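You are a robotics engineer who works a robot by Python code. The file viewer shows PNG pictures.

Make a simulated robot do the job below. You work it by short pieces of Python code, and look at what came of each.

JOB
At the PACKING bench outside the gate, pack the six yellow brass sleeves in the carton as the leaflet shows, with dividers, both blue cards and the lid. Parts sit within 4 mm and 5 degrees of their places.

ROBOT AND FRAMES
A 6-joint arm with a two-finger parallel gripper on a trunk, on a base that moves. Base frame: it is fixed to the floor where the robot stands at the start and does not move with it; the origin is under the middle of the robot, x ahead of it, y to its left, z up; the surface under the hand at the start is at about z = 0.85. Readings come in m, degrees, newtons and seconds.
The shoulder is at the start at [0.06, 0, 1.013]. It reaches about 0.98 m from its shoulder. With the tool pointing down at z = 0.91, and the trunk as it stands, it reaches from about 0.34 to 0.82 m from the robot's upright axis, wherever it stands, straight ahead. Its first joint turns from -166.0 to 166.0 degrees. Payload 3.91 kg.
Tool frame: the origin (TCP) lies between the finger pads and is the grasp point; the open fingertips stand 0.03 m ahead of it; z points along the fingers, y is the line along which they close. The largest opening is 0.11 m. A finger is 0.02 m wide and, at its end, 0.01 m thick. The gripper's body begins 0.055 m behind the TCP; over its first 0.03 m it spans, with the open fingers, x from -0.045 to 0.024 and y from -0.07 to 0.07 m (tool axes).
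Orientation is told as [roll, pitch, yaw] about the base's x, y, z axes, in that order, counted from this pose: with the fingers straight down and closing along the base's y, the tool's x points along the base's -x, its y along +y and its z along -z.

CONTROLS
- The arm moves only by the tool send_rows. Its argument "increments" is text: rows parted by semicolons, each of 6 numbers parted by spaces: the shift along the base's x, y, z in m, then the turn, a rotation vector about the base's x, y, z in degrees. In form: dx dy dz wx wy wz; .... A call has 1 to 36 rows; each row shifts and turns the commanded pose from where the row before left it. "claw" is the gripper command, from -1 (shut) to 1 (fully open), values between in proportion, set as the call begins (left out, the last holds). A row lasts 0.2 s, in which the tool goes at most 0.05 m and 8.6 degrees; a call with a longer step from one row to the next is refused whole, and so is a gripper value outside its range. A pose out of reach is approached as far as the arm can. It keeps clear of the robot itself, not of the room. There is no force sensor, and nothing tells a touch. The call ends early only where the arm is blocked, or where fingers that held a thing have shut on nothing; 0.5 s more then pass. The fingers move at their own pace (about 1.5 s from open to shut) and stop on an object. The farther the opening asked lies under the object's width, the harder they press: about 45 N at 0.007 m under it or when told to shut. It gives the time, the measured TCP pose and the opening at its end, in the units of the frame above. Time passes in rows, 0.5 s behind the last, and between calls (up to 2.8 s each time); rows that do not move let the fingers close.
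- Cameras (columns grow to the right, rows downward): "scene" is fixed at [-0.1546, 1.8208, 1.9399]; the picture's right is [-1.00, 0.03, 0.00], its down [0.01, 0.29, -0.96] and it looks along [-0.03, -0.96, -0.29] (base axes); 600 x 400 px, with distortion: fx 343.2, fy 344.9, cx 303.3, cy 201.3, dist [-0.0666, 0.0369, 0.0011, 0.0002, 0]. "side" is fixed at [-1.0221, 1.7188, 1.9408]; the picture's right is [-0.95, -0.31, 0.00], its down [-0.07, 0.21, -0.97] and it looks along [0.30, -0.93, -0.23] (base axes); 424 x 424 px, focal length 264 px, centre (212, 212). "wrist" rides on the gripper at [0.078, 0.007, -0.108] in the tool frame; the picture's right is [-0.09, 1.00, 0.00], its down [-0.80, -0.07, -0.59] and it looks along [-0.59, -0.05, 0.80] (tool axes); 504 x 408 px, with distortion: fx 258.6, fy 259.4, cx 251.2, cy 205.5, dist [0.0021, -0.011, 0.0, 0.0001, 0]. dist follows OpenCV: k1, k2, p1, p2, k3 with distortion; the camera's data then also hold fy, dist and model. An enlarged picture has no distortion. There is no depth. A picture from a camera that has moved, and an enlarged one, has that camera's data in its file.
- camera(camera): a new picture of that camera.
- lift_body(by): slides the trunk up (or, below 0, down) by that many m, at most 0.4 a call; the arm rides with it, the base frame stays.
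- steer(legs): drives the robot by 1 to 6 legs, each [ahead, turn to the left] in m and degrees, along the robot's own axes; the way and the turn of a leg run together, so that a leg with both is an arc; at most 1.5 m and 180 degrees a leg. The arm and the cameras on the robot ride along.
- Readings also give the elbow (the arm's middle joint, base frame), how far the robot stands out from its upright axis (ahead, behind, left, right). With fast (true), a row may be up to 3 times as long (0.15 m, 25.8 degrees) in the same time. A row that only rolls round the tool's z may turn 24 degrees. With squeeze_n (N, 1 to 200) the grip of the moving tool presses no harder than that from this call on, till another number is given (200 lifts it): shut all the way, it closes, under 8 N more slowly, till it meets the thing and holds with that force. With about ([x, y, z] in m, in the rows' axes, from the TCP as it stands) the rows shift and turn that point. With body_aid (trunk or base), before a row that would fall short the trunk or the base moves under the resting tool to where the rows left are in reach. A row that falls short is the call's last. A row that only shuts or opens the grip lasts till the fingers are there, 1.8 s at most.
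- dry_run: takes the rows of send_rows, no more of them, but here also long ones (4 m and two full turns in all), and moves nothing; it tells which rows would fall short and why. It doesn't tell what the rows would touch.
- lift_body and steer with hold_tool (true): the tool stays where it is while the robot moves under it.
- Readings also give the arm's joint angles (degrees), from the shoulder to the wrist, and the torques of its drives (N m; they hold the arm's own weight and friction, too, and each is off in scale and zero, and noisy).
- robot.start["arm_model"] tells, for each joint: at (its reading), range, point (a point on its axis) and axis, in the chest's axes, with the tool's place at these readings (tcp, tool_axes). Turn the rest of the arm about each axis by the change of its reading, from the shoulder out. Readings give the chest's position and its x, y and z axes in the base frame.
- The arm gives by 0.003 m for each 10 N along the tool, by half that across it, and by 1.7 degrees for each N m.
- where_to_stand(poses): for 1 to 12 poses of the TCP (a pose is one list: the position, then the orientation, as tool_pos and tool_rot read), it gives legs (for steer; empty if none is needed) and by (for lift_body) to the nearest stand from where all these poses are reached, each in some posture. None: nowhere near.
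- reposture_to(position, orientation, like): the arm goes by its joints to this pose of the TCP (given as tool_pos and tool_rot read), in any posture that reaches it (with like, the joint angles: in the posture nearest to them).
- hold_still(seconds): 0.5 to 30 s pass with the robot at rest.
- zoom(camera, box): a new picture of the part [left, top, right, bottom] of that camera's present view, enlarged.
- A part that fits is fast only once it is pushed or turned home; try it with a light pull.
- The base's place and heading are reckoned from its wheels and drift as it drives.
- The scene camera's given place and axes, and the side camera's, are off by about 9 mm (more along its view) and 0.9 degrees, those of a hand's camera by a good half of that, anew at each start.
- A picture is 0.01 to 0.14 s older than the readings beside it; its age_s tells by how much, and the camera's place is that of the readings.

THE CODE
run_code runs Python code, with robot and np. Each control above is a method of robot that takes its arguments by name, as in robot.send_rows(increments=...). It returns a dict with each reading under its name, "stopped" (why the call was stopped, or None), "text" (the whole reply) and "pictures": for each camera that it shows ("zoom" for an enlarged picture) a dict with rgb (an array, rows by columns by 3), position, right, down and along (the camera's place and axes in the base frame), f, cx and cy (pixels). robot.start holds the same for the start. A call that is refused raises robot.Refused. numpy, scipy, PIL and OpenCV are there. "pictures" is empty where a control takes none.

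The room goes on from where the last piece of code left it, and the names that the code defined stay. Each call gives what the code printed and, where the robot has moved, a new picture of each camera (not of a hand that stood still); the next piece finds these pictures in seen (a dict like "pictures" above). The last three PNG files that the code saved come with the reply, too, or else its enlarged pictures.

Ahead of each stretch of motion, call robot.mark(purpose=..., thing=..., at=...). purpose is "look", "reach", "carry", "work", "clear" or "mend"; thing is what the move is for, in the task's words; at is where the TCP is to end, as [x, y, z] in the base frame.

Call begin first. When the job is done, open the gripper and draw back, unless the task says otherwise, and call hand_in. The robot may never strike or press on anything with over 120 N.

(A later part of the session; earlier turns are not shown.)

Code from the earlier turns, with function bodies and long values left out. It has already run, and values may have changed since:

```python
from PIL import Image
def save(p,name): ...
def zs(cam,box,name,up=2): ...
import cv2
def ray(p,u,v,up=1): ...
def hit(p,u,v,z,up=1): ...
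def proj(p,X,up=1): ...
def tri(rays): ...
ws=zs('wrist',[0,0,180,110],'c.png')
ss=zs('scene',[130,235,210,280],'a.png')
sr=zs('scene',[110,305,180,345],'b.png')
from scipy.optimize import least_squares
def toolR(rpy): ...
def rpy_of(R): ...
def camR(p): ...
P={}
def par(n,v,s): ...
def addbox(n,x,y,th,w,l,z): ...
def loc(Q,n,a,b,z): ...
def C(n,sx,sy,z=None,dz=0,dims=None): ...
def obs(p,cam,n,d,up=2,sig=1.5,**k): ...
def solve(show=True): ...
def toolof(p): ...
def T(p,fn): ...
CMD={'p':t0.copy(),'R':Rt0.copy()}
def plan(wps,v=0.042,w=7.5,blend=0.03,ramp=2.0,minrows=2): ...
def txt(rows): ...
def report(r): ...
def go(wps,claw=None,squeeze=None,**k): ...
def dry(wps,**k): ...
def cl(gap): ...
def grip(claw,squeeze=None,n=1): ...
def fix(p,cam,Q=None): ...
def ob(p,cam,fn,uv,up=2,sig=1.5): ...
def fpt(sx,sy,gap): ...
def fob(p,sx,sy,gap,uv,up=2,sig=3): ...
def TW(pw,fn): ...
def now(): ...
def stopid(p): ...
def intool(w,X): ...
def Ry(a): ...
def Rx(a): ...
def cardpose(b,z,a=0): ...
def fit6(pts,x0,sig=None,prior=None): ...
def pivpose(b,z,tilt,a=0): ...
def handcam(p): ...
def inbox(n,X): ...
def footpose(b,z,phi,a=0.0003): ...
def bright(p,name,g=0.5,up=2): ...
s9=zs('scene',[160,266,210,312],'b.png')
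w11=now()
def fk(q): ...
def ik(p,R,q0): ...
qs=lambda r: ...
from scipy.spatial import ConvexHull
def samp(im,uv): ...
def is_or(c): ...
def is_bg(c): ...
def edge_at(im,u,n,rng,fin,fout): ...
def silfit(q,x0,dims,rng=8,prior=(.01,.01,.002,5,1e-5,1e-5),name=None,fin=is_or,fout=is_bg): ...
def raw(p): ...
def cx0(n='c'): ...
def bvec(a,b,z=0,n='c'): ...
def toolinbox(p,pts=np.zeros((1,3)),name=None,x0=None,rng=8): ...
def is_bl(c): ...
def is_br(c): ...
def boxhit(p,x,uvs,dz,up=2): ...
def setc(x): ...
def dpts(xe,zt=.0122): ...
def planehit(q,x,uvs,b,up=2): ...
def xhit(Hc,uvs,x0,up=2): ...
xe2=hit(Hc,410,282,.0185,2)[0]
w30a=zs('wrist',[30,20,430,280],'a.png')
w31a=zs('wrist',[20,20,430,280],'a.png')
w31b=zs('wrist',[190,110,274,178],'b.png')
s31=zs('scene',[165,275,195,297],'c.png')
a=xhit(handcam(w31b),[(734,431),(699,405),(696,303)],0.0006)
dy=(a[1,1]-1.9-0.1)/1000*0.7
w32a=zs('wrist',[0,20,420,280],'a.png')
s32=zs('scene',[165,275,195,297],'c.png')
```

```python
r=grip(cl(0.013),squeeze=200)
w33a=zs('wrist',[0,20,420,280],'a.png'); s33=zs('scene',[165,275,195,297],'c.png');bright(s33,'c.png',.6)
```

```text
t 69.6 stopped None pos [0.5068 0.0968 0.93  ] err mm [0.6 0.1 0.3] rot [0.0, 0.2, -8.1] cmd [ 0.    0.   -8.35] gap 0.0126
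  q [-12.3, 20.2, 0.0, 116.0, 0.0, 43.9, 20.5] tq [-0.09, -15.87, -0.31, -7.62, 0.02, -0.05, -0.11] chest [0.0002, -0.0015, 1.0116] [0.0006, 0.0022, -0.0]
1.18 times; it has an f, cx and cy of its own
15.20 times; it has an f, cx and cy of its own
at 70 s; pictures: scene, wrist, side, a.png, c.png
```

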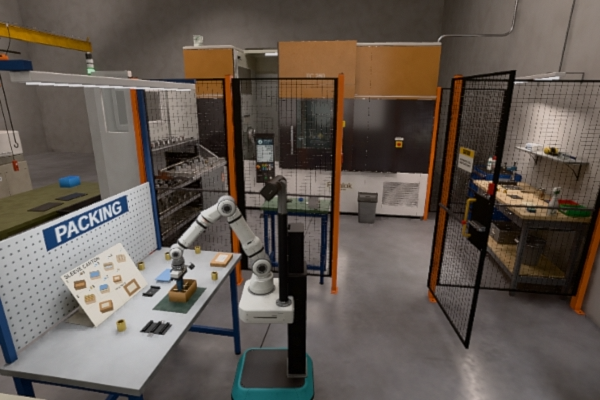

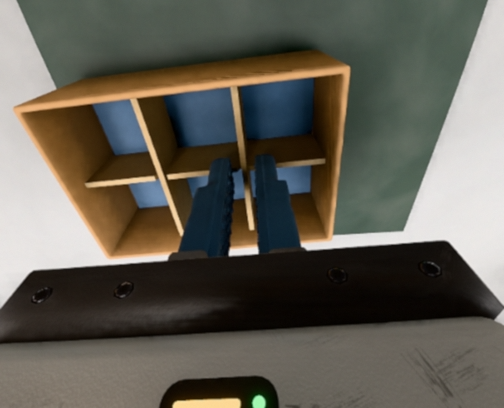

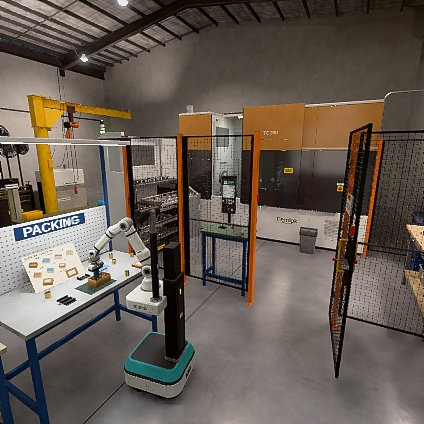

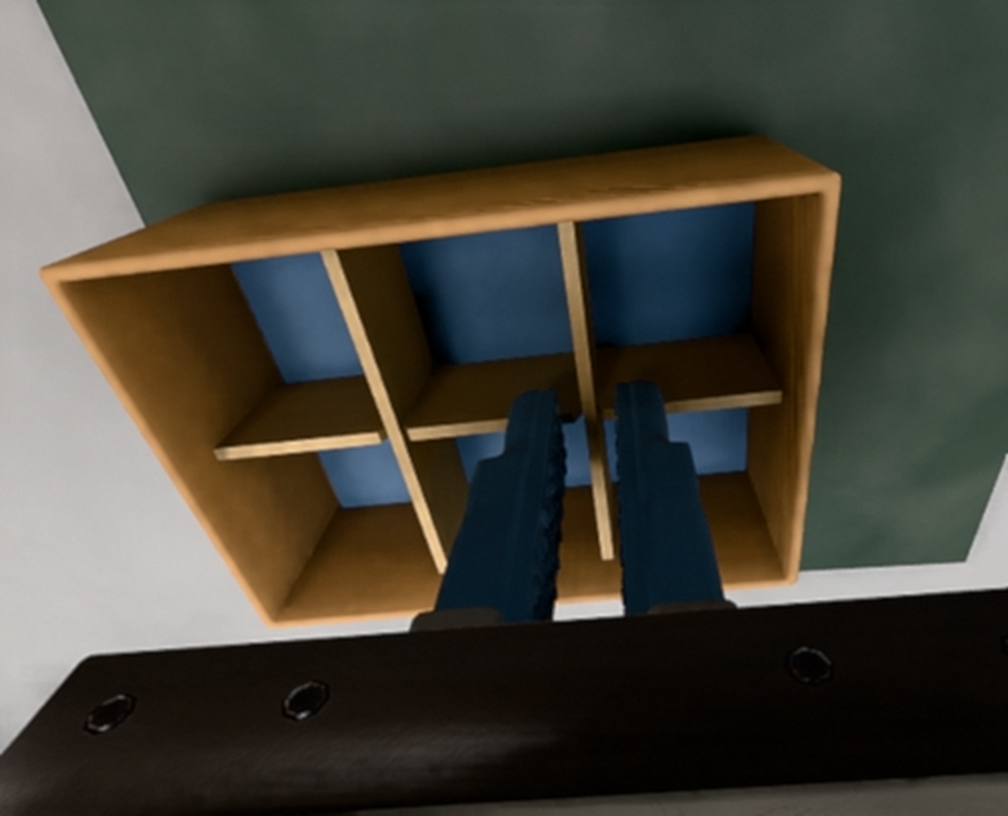

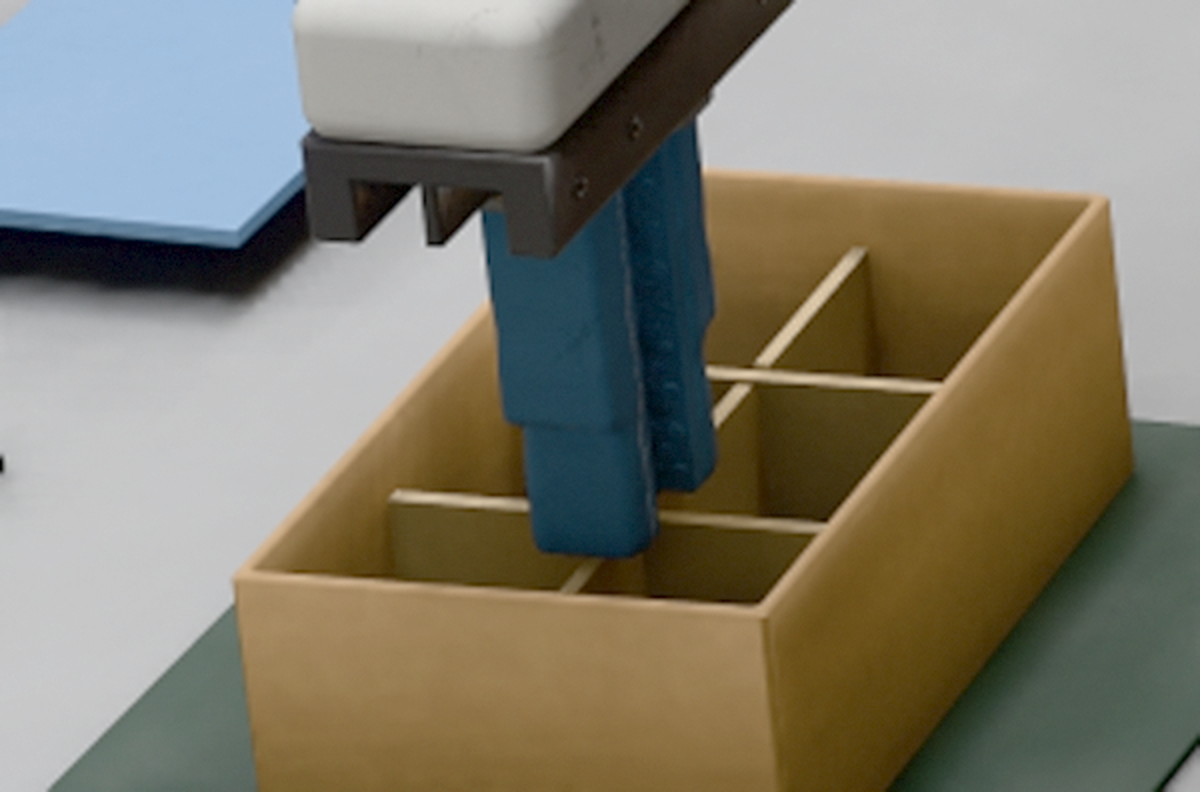

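```python
o,x=toolinbox(w33a); setc([.5032,.0722,0,-7.65])
def is_y(c): return (c[...,0]>1.45*c[...,2])&(c[...,1]>1.3*c[...,2])&(c[...,0]>25)
def is_g(c): return (c.max(-1)-c.min(-1)<0.2*c.max(-1)+3)
def cylfit(q,x0,rng=12,prior=(.02,.02,.001),name=None,fin=is_y,fout=is_g):
    x0=np.array(x0,float);x=x0.copy(); a=np.linspace(0,2*np.pi,72,endpoint=False)
    M=np.concatenate([np.c_[r_*np.cos(a),r_*np.sin(a),0*a+z] for r_,z in((.019,0),(.02,-.001),(.02,-.044),(.019,-.045))])
    for rg in (rng,rng/2,3,2):
        uv=proj(q,M+x);hv=ConvexHull(uv).vertices;cen=uv.mean(0);E=[]
        for i,j in zip(hv,np.roll(hv,-1)):
            d=uv[j]-uv[i];Ln=np.linalg.norm(d);n=np.array([d[1],-d[0]])/Ln
            if n@(uv[i]-cen)<0:n=-n
            for t in np.arange(min(2,Ln/2),Ln,4):
                e=edge_at(q['rgb'],uv[i]+d*t/Ln,n,rg,fin,fout)
                if e is not None:E.append((*(M[i]+(M[j]-M[i])*t/Ln),*e,*n))
        E=np.array(E)
        s=least_squares(lambda x:np.r_[((proj(q,E[:,:3]+x)-E[:,3:5])*E[:,5:]).sum(1),(x-x0)/prior],x,x_scale=.001,loss='soft_l1',f_scale=.5);x=s.x
    print('cyl',x,'n',len(E),'med',np.median(np.abs(s.fun[:len(E)])).round(2))
    if name:
        im=cv2.resize(q['rgb'],None,fx=2,fy=2,interpolation=cv2.INTER_CUBIC)
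        for e in E: cv2.circle(im,(int(e[3]*2+1),int(e[4]*2+1)),1,(255,0,0),-1)
        for e in proj(q,np.c_[.014*np.cos(a),.014*np.sin(a),0*a]+x,2): cv2.circle(im,(int(e[0]),int(e[1])),1,(0,0,255),-1)
        Image.fromarray(im).save(name)
    return x
def zat(cam,X,half,pic=None):
    p=pic or robot.camera(camera=cam)['pictures'][cam]; u,v=proj(fix(p,'hand' if cam=='wrist' else cam),X)[0]; Hh,Ww=p['rgb'].shape[:2]
    b=[int(max(0,u-half)),int(max(0,v-half*Hh/Ww)),int(min(Ww,u+half)),int(min(Hh,v+half*Hh/Ww))]
    return robot.zoom(camera=cam,box=b)['pictures']['zoom']
zS=0.8955; S={}
for k,p_,uv in (('far',ss,(164,474)),('b',ss,(571,327)),('c',ss,(755,427)),('d',ss,(1014,239)),('near',s9,(1106,104)),('left',sr,(186,339))):
    q=fix(p_,'scene'); print(k,end=' '); S[k]=cylfit(q,hit(q,*uv,zS,2),rng=5,prior=(.02,.02,1e-5))
print(cylfit(fix(ws,'wrist'),S['near']),cylfit(fix(w11,'wrist'),S['left']))
za=zs('side',[0,260,200,424],'a.png'); zb=zs('scene',[150,260,340,400],'b.png')
```

```text
sil [ 0.5019  0.0719  0.9127 -7.5159 -0.      0.    ] n 198 med 0.16 [(0, 4), (1, 0), (2, 1), (3, 2), (4, 7), (7, 3)]
yaw rel [-0.08  0.15 -0.71] in box mm (z from rim) [[ 1.52 23.89 16.45]]
far cyl [ 0.8829 -0.2393  0.8955] n 88 med 0.36
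b cyl [ 0.7564 -0.3897  0.8955] n 90 med 0.47
c cyl [ 0.6353 -0.285   0.8955] n 85 med 0.37
d cyl [ 0.5746 -0.49    0.8955] n 90 med 0.43
near cyl [ 0.3644 -0.1121  0.8955] n 87 med 0.51
left cyl [0.7136 0.382  0.8955] n 106 med 0.57
cyl [ 0.3651 -0.1139  0.892 ] n 67 med 0.31
cyl [0.7126 0.3832 0.8964] n 93 med 0.43
[ 0.3651 -0.1139  0.892 ] [0.7126 0.3832 0.8964]
2.12 times; it has an f, cx and cy of its own
2.75 times; it has an f, cx and cy of its own
at 70 s; pictures: a.png, b.png
```

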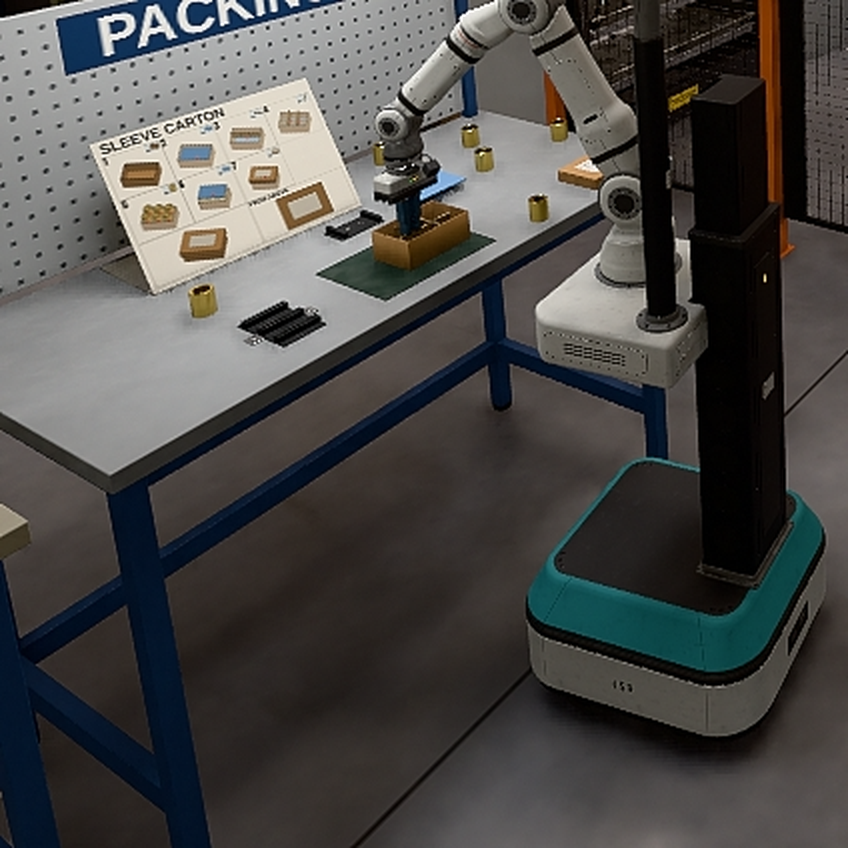

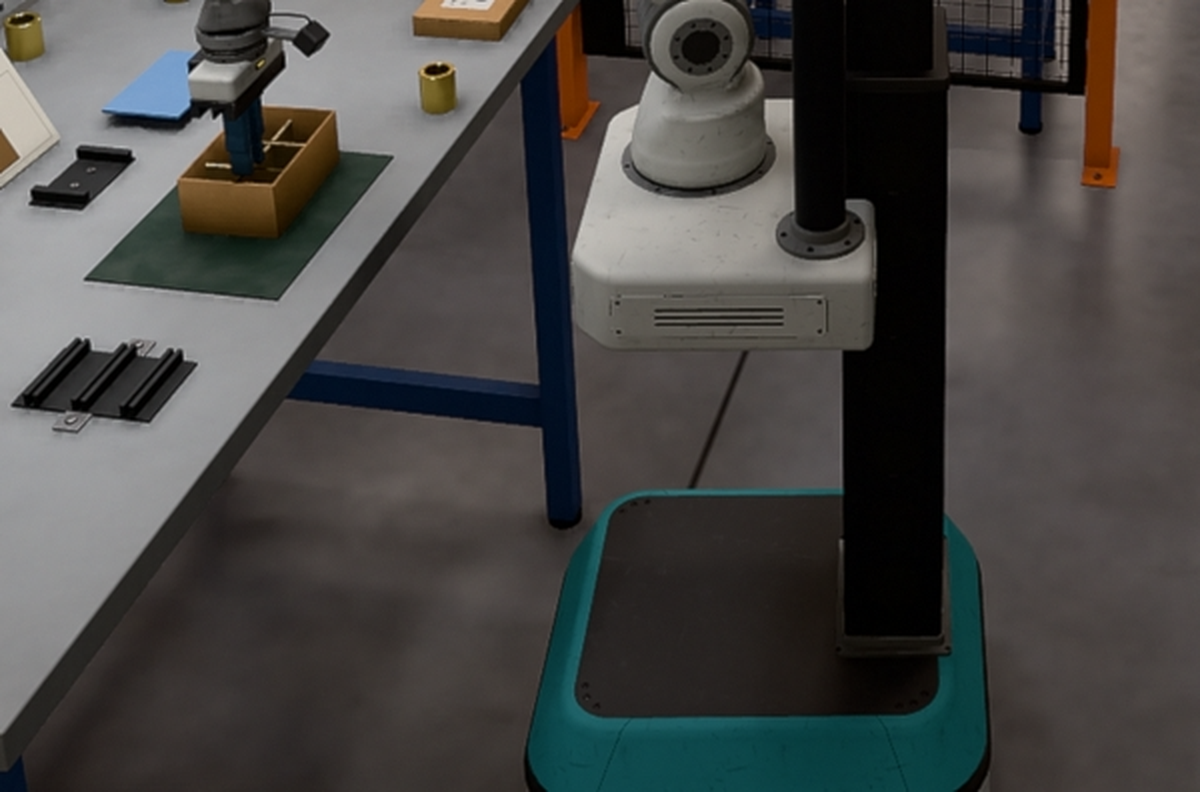

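```python
S['near']=np.array([.3648,-.1128,zS]); S['left']=np.array([.7128,.383,zS])
yS=np.degrees(P['c_th'])
def over(X,yaw,side,z,off=0.015):
    R=toolR([0,0,yaw]); p=np.array(X,float)-R@[0,side*off,0]; p[2]=z; return p,R
g=over(S['near'],yS,-1,zS+.0298+.010)
robot.mark(purpose='reach',thing='first brass sleeve',at=[g[0][0],g[0][1],0.913])
p0=CMD['p'].copy()
wp=[(p0+[0,0,.04],None),(g[0]+[0,0,.03],g[1]),g]
dry(wp+[(g[0]-[0,0,.025],None)])
r=go(wp,claw=cl(.020),v=0.04,blend=0.018,ramp=2.5)
def seesleeve(X,name='a.png',half=70,rng=14):
    p=zat('wrist',np.array(X)-[0,0,.02],half); q=raw(p); x=cylfit(q,X,name=name,rng=rng,prior=(.02,.02,.0005)); print('sleeve in tool mm',np.round((x-q['tp'])@q['tR']*1000,1)); return (x-q['tp'])@q['tR']
st=seesleeve(S['near'])
s34=zs('scene',[165,250,235,300],'c.png')
```

```text
10 every row is in reach
t 72.3 stopped None pos [ 0.3652 -0.0981  0.9358] err mm [-1.6 -0.2  0.5] rot [0.0, 0.0, -7.8] cmd [ 0.    0.   -7.65] gap 0.0196
  q [17.7, 3.7, 0.0, 138.3, 0.0, 38.0, -10.0] tq [-0.11, -9.46, -0.35, -7.46, -0.07, 0.06, -0.06] chest [0.0002, -0.0016, 1.0116] [0.0006, 0.0022, -0.0]
cyl [ 0.3651 -0.1134  0.8957] n 131 med 0.31
sleeve in tool mm [ -0.7 -14.8  40.3]
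7.78 times; it has an f, cx and cy of its own
at 72 s; pictures: scene, wrist, side, a.png, c.png
```

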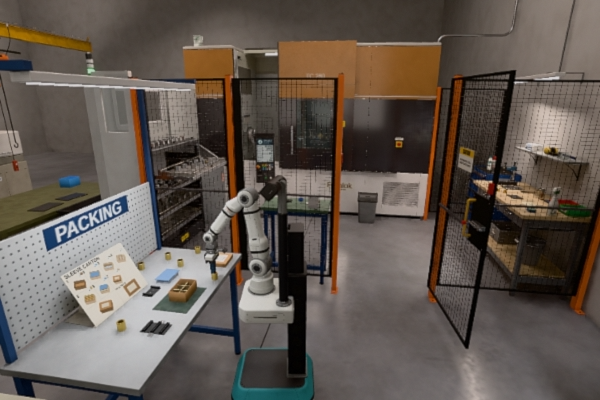

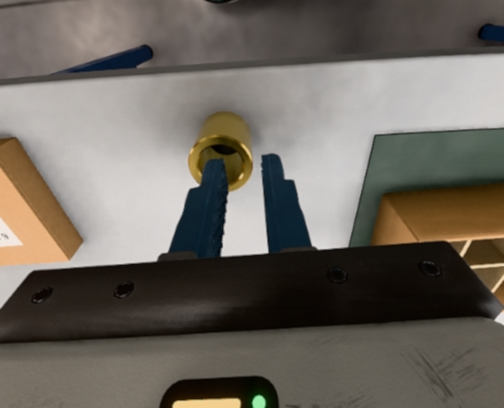

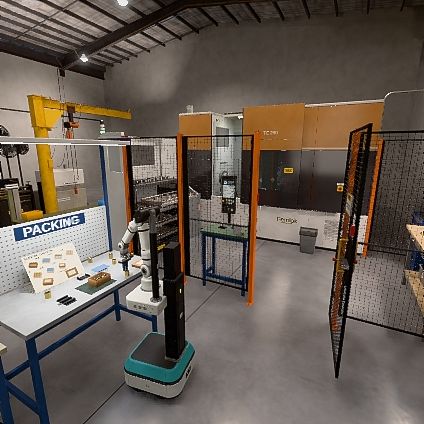

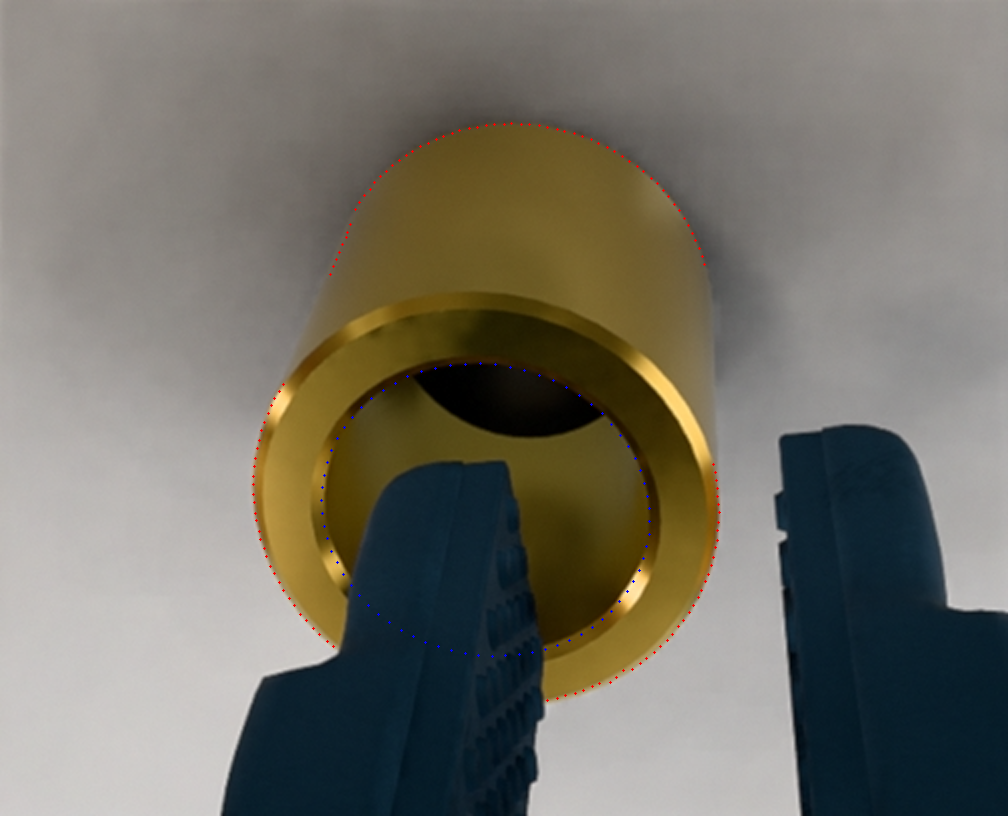

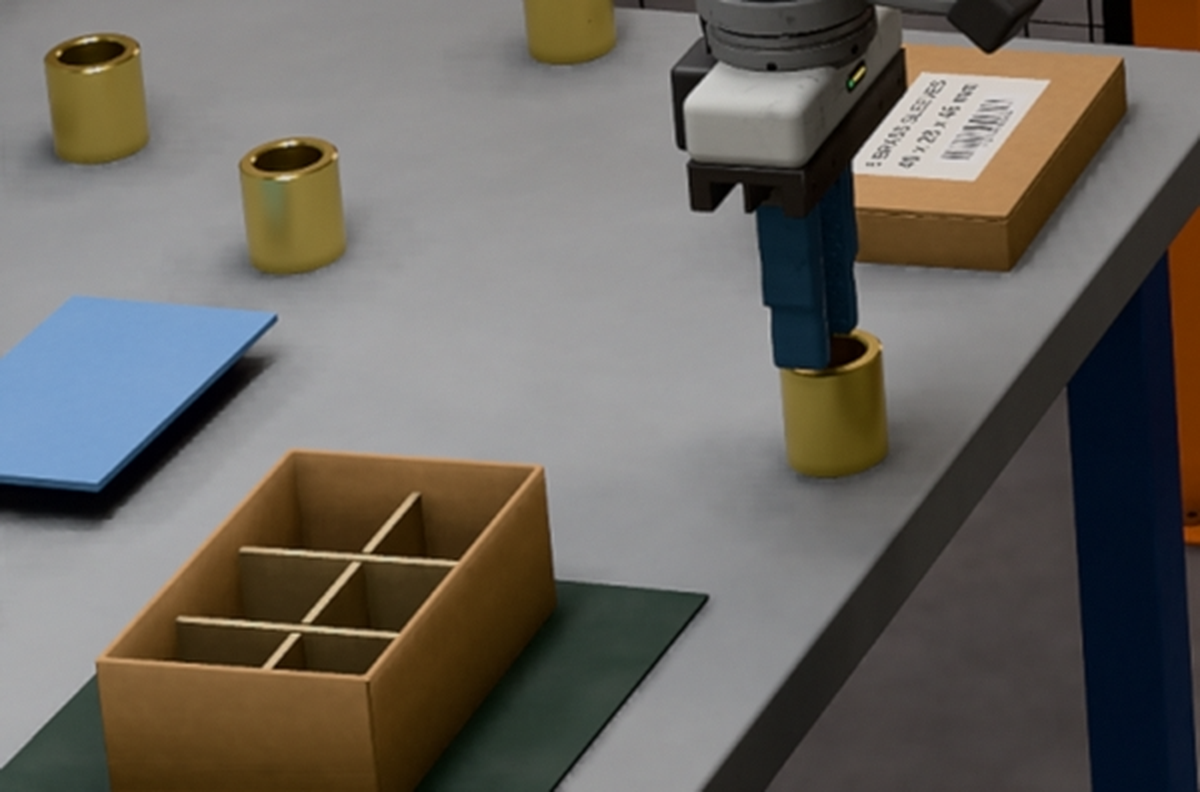

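```python
r=go([(CMD['p']+[.0003,0,-.0225],None)],v=0.01,ramp=1.5)
if r['tool_pos'][2]-CMD['p'][2]<0.004 and not r['stopped']:
    r=grip(-1,squeeze=45)
    robot.mark(purpose='carry',thing='first brass sleeve',at=over(loc(P,'c',-.02425,-.0485,0),yS,-1,.929)[0].tolist())
    wg=zs('wrist',[150,90,320,230],'b.png')
    r=go([(CMD['p']+[0,0,.015],None)],v=0.01,ramp=1.5)
w35=zs('wrist',[150,90,320,230],'a.png');d35=zs('side',[105,250,149,294],'c.png')
```

```text
t 73.4 stopped None pos [ 0.3669 -0.0971  0.912 ] err mm [-0.2  0.8 -0.8] rot [0.0, 0.0, -7.8] cmd [ 0.    0.   -7.65] gap 0.0196
  q [17.4, 7.0, 0.0, 139.6, -0.1, 33.4, -9.7] tq [-0.07, -10.48, -0.26, -6.68, 0.0, 0.0, -0.08] chest [0.0002, -0.0015, 1.0116] [0.0006, 0.0022, -0.0]
t 74.1 stopped None pos [ 0.367  -0.0971  0.9119] err mm [-0.1  0.8 -0.9] rot [0.0, 0.0, -7.8] cmd [ 0.    0.   -7.65] gap 0.0085
  q [17.4, 7.1, 0.0, 139.5, -0.1, 33.4, -9.7] tq [0.13, -9.78, -0.35, -6.74, 0.06, 0.08, -0.13] chest [0.0001, -0.0015, 1.0116] [0.0006, 0.0022, -0.0]
2.92 times; it has an f, cx and cy of its own
t 75.4 stopped None pos [ 0.3668 -0.0975  0.9259] err mm [-0.3  0.4 -1.9] rot [0.0, 0.0, -7.8] cmd [ 0.    0.   -7.65] gap 0.0084
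  q [17.6, 5.0, 0.0, 138.7, 0.0, 36.3, -9.9] tq [0.41, -10.06, -0.2, -7.92, 0.06, -0.06, -0.13] chest [0.0002, -0.0015, 1.0116] [0.0006, 0.0022, -0.0]
2.92 times; it has an f, cx and cy of its own
9.64 times; it has an f, cx and cy of its own
at 75 s; pictures: scene, wrist, side, b.png, a.png, c.png
```

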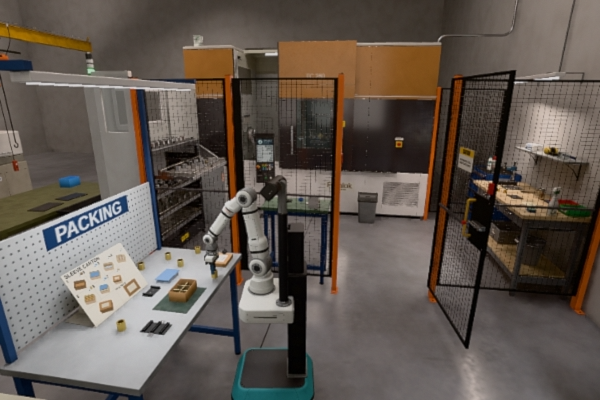

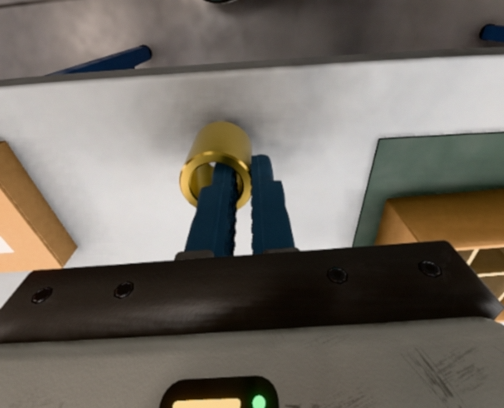

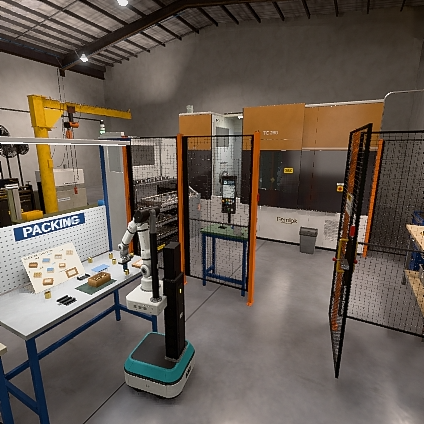

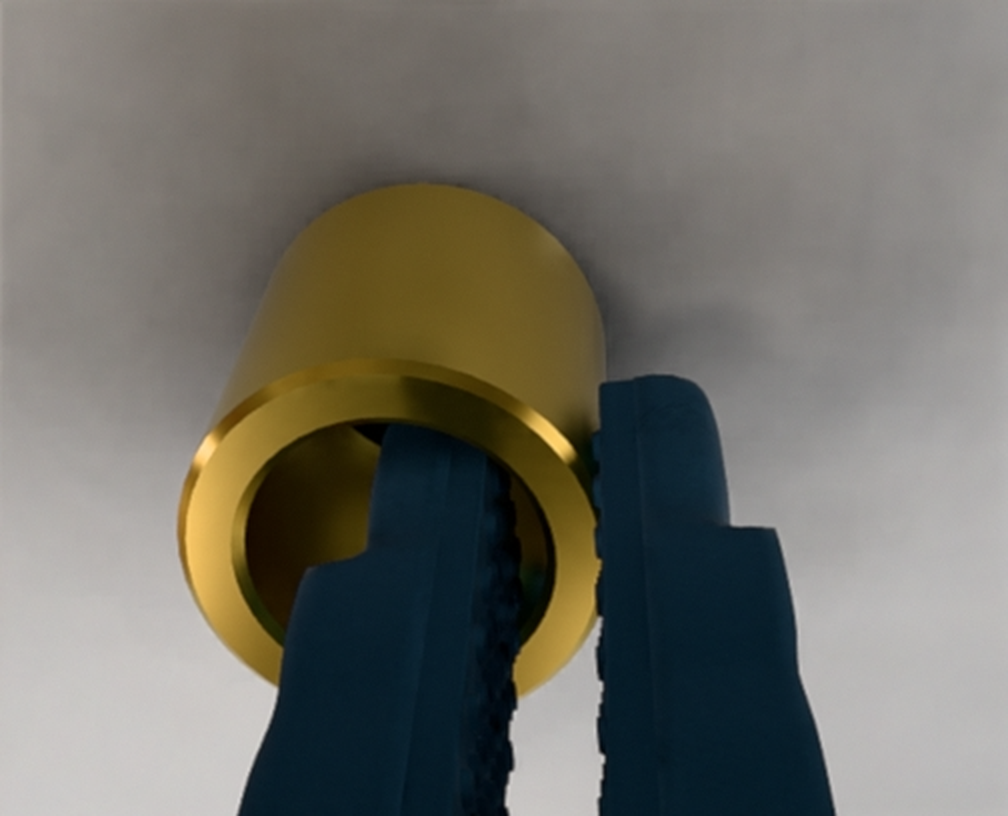

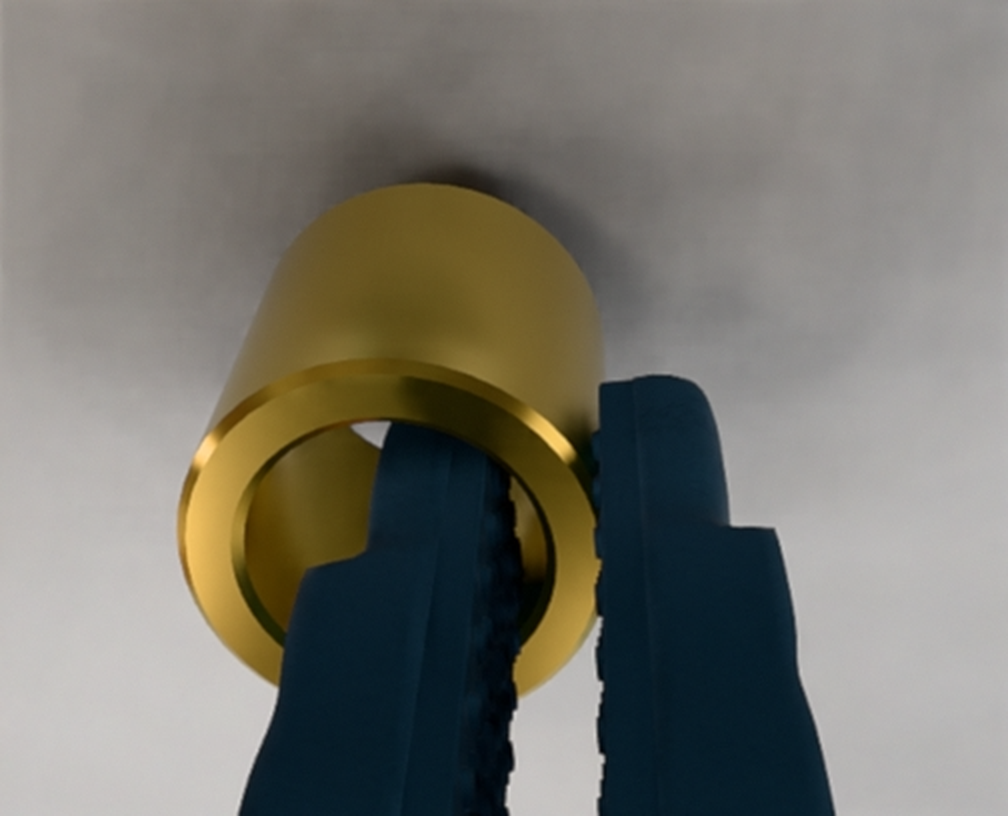

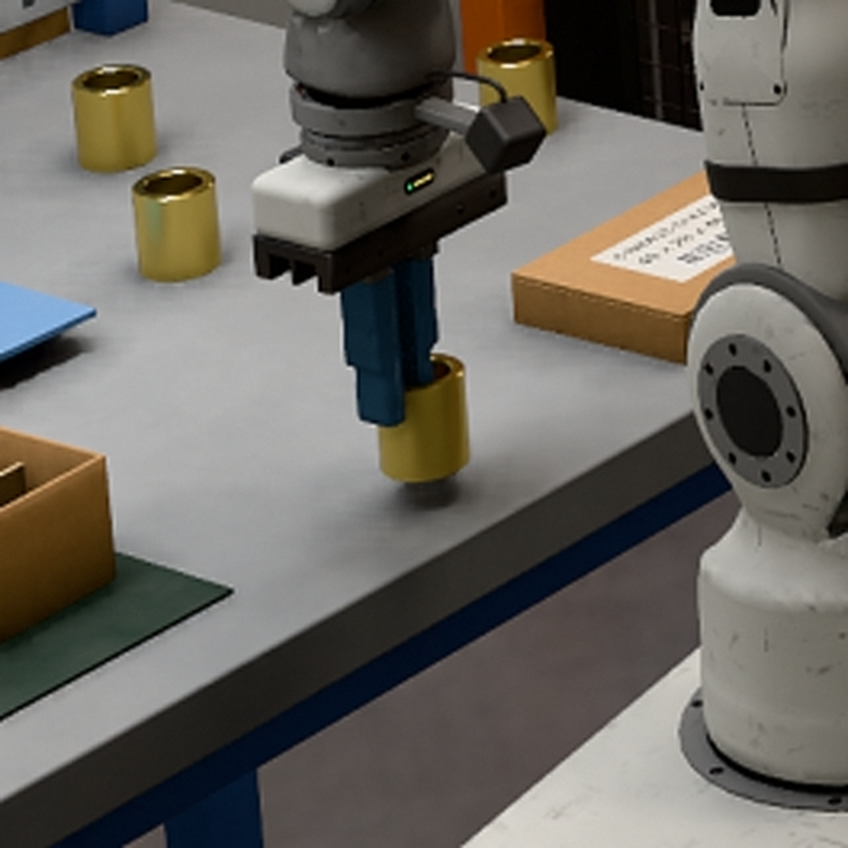

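```python
q=raw(w35); xs_=cylfit(q,q['tp']+q['tR']@[0,-.015,.0165],prior=(.02,.02,.002),name='b.png'); sh=(xs_-q['tp'])@q['tR']; print(sh)
def cell(i,j): return loc(P,'c',i*.02425,j*.0485,0)
zH=0.913+0.007+0.045+0.0175
h=over(cell(-1,-1),yS,-1,zH,off=-sh[1])
p0=CMD['p'].copy()
r=go([([p0[0]+.01,p0[1]+.02,1.0],None),([h[0][0],h[0][1],1.0],h[1]),h],v=0.035,blend=0.03,ramp=2.5)
def seebox(sh,name='a.png'):
    p=zs('wrist',[20,0,490,290],name); return toolinbox(p,[sh,sh+[0,0,.045],[0,0,.0298]],rng=10)
o,x=seebox(sh)
```

```text
cyl [ 0.3647 -0.1137  0.91  ] n 98 med 0.23
[ 0.0004 -0.0148  0.0159]
t 77.8 stopped None pos [0.4756 0.0447 0.9818] err mm [ 0.9  2.7 -0.7] rot [0.0, 0.0, -7.8] cmd [ 0.    0.   -7.65] gap 0.0084
  q [-6.1, 10.9, 0.0, 119.6, 0.0, 49.6, 13.8] tq [-0.34, -13.53, -0.3, -9.31, -0.04, -0.06, -0.07] chest [0.0001, -0.0015, 1.0116] [0.0006, 0.0022, -0.0]
1.05 times; it has an f, cx and cy of its own
sil [ 0.5034  0.0723  0.9157 -7.5565  0.     -0.    ] n 98 med 0.1 [(0, 4), (1, 0), (2, 1), (3, 2), (4, 7), (7, 3)]
yaw rel [ 0.06  0.04 -0.03] in box mm (z from rim) [[-22.18 -46.21  51.85]
 [-22.21 -46.16   6.85]
 [-21.77 -31.43  37.92]]
at 78 s; pictures: scene, wrist, side, b.png, a.png
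```

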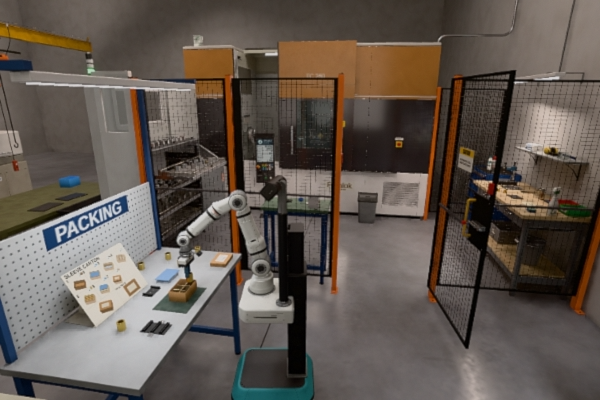

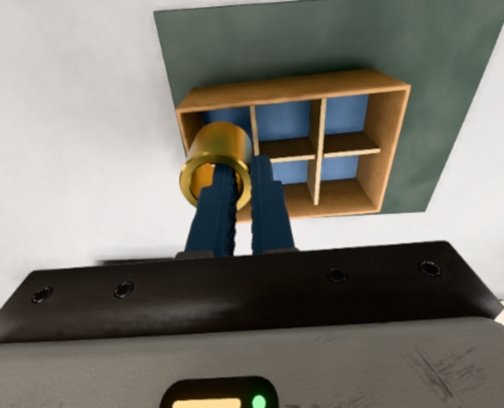

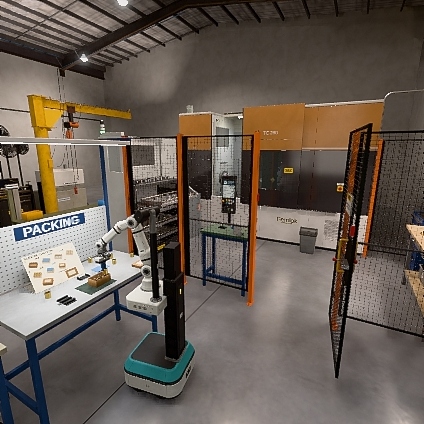

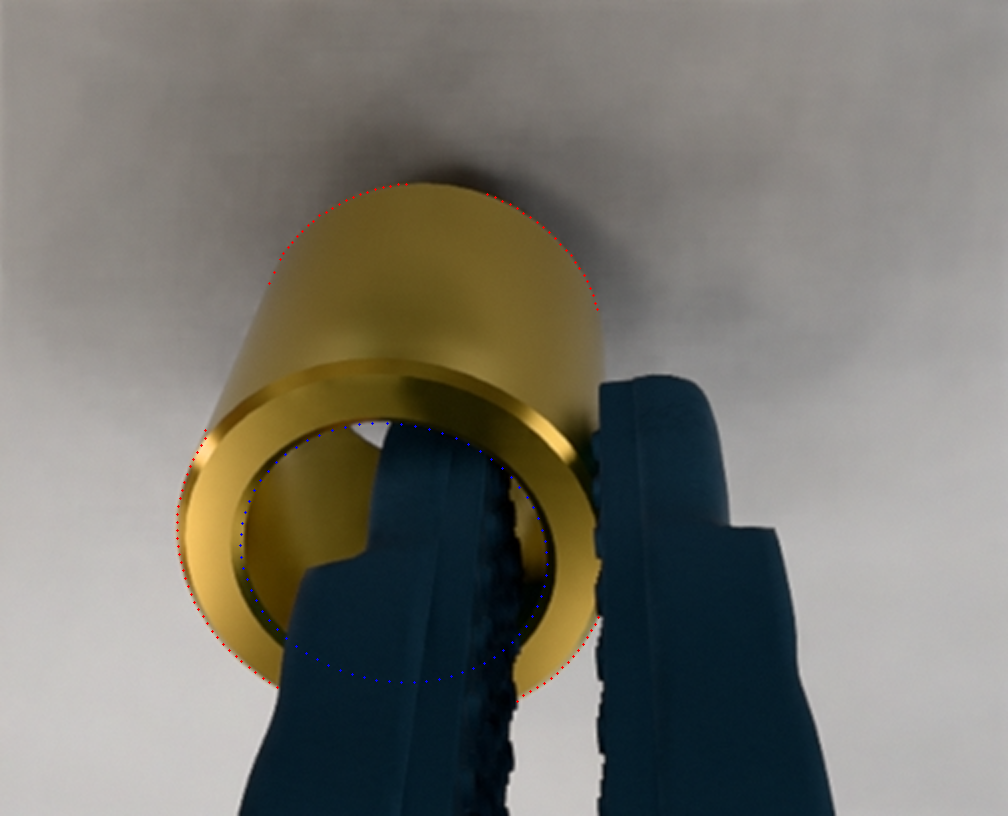

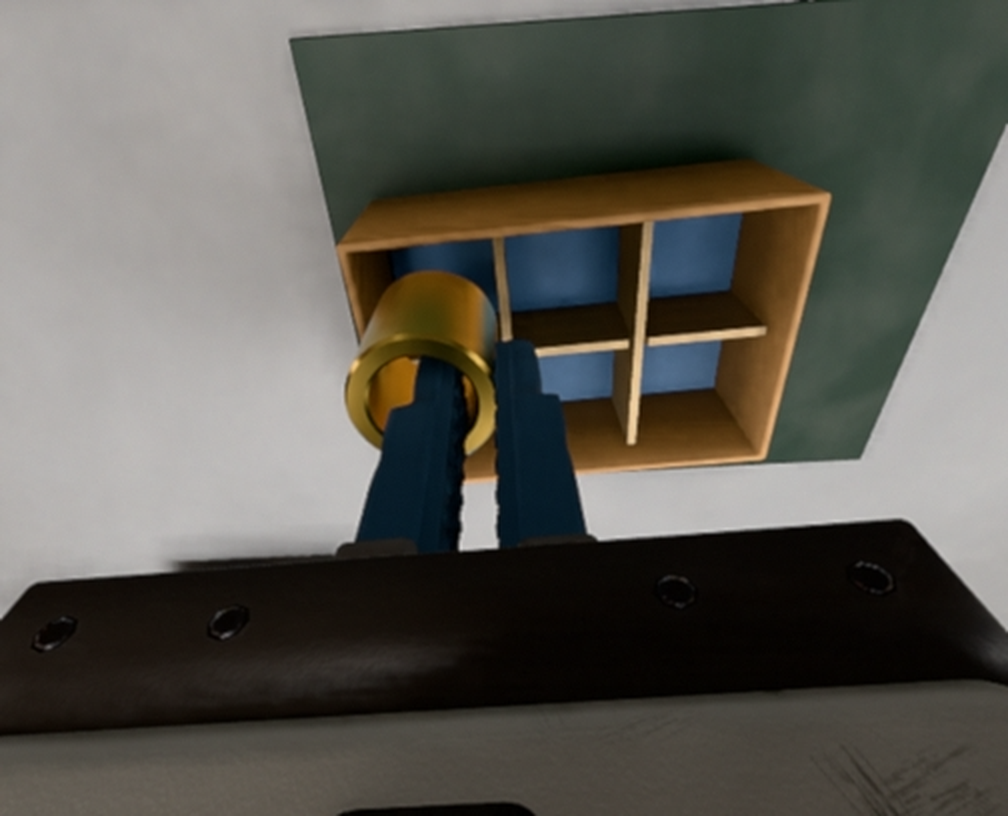

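```python
def lower(o,i,j,z=0.931,k=.75):
    e=(np.array([i*.02425+.0003,j*.0485])-o[1,:2])*k; p=CMD['p']+bvec(e[0],e[1],-.003); p2=p.copy(); p2[2]=z
    return go([(p,None),(p2,None)],v=0.014,blend=.002,ramp=3)
r=lower(o,-1,-1)
o,x=seebox(sh)
```

```text
t 79.5 stopped None pos [0.4742 0.0406 0.9291] err mm [ 1.1  0.2 -1.9] rot [0.0, 0.0, -7.8] cmd [ 0.    0.   -7.65] gap 0.0084
  q [-5.7, 15.5, 0.0, 123.3, 0.0, 41.2, 13.3] tq [0.27, -14.68, -0.28, -7.94, 0.01, -0.01, -0.16] chest [0.0003, -0.0015, 1.0116] [0.0006, 0.0022, -0.0]
1.05 times; it has an f, cx and cy of its own
sil [ 0.5028  0.0721  0.9141 -7.5788  0.     -0.    ] n 90 med 0.06 [(0, 4), (1, 0), (3, 2), (4, 7), (7, 3)]
yaw rel [ 0.    0.06 -0.12] in box mm (z from rim) [[-24.22 -50.22   0.66]
 [-24.27 -50.22 -44.34]
 [-23.79 -35.45 -13.29]]
at 80 s; pictures: scene, wrist, side, a.png
```

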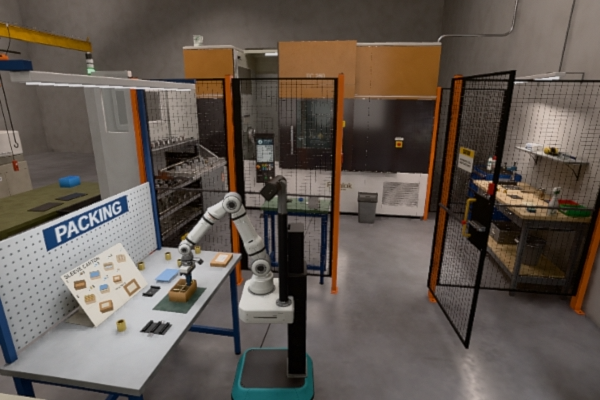

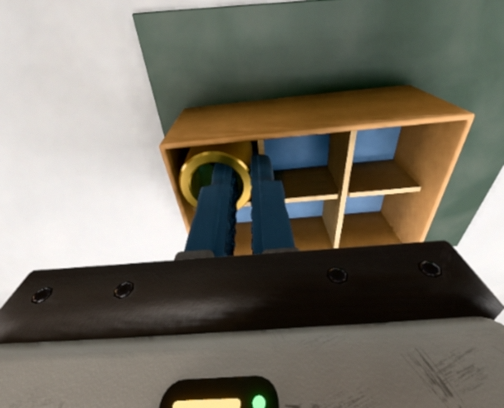

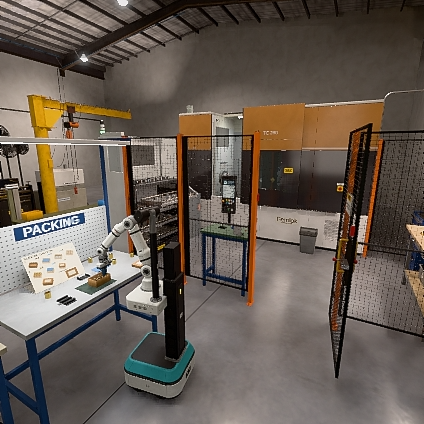

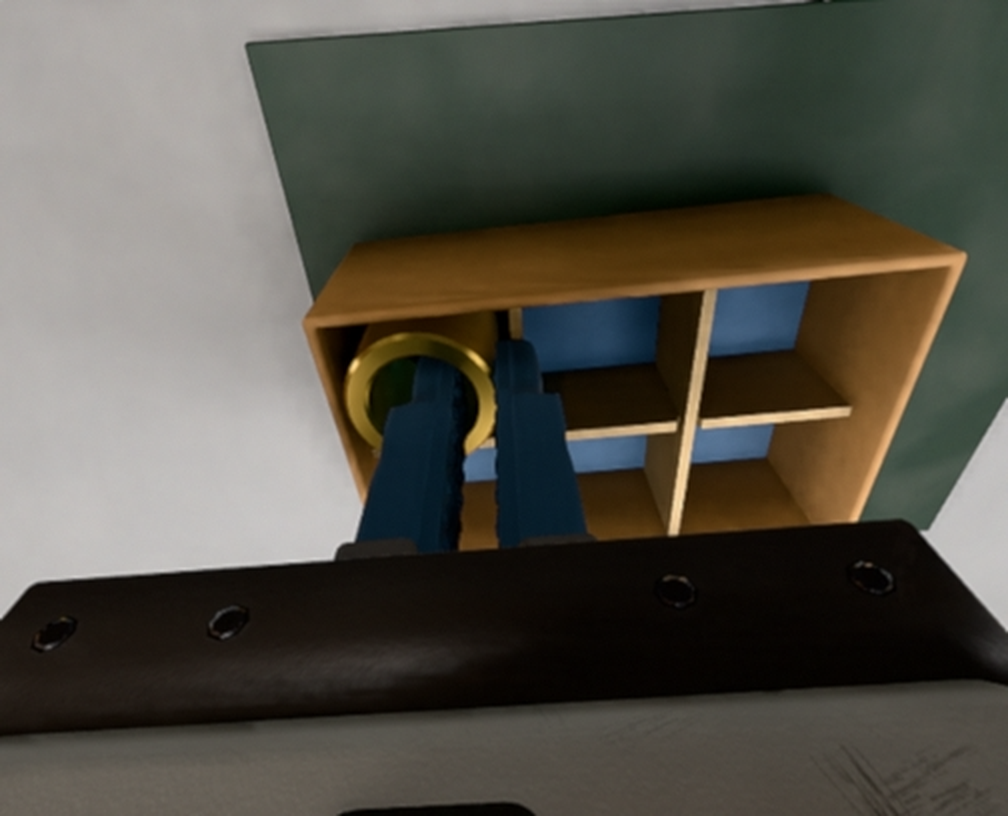

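```python
robot.mark(purpose='clear',thing='first brass sleeve',at=(CMD['p']+[0,0,.04]).tolist())
r=grip(cl(.019),squeeze=200)
w36=zs('wrist',[120,80,340,260],'a.png')
g=over(S['c'],yS,-1,zS+.0298+.010)
robot.mark(purpose='reach',thing='second brass sleeve',at=[g[0][0],g[0][1],0.915])
p0=CMD['p'].copy()
wp=[(p0+[0,0,.045],None),(g[0]+[0,0,.03],g[1]),g]
r=go(wp,v=0.04,blend=0.018,ramp=2.5)
st=seesleeve(S['c'],'b.png')
s37=zs('scene',[165,275,200,300],'c.png');bright(s37,'c.png',.6)
```

```text
t 80.3 stopped None pos [0.4732 0.0407 0.9299] err mm [ 0.1  0.3 -1.1] rot [0.0, 0.0, -7.8] cmd [ 0.    0.   -7.65] gap 0.0196
  q [-5.7, 15.5, 0.0, 123.2, 0.0, 41.3, 13.3] tq [-0.14, -13.61, -0.39, -7.44, -0.04, -0.01, -0.08] chest [0.0001, -0.0015, 1.0116] [0.0006, 0.0022, -0.0]
2.27 times; it has an f, cx and cy of its own
t 83.6 stopped None pos [ 0.6387 -0.2685  0.9322] err mm [ 1.4  1.6 -3.1] rot [0.0, 0.0, -7.8] cmd [ 0.    0.   -7.65] gap 0.0196
  q [25.0, 42.0, 0.0, 77.0, 0.0, 61.0, -17.3] tq [-0.49, -23.72, -0.35, -8.96, -0.05, -0.12, -0.05] chest [0.0002, -0.0016, 1.0116] [0.0006, 0.0022, -0.0]
cyl [ 0.6357 -0.285   0.8957] n 116 med 0.28
sleeve in tool mm [  0.8 -15.5  37.4]
15.20 times; it has an f, cx and cy of its own
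at 84 s; pictures: scene, wrist, side, a.png, b.png, c.png
```

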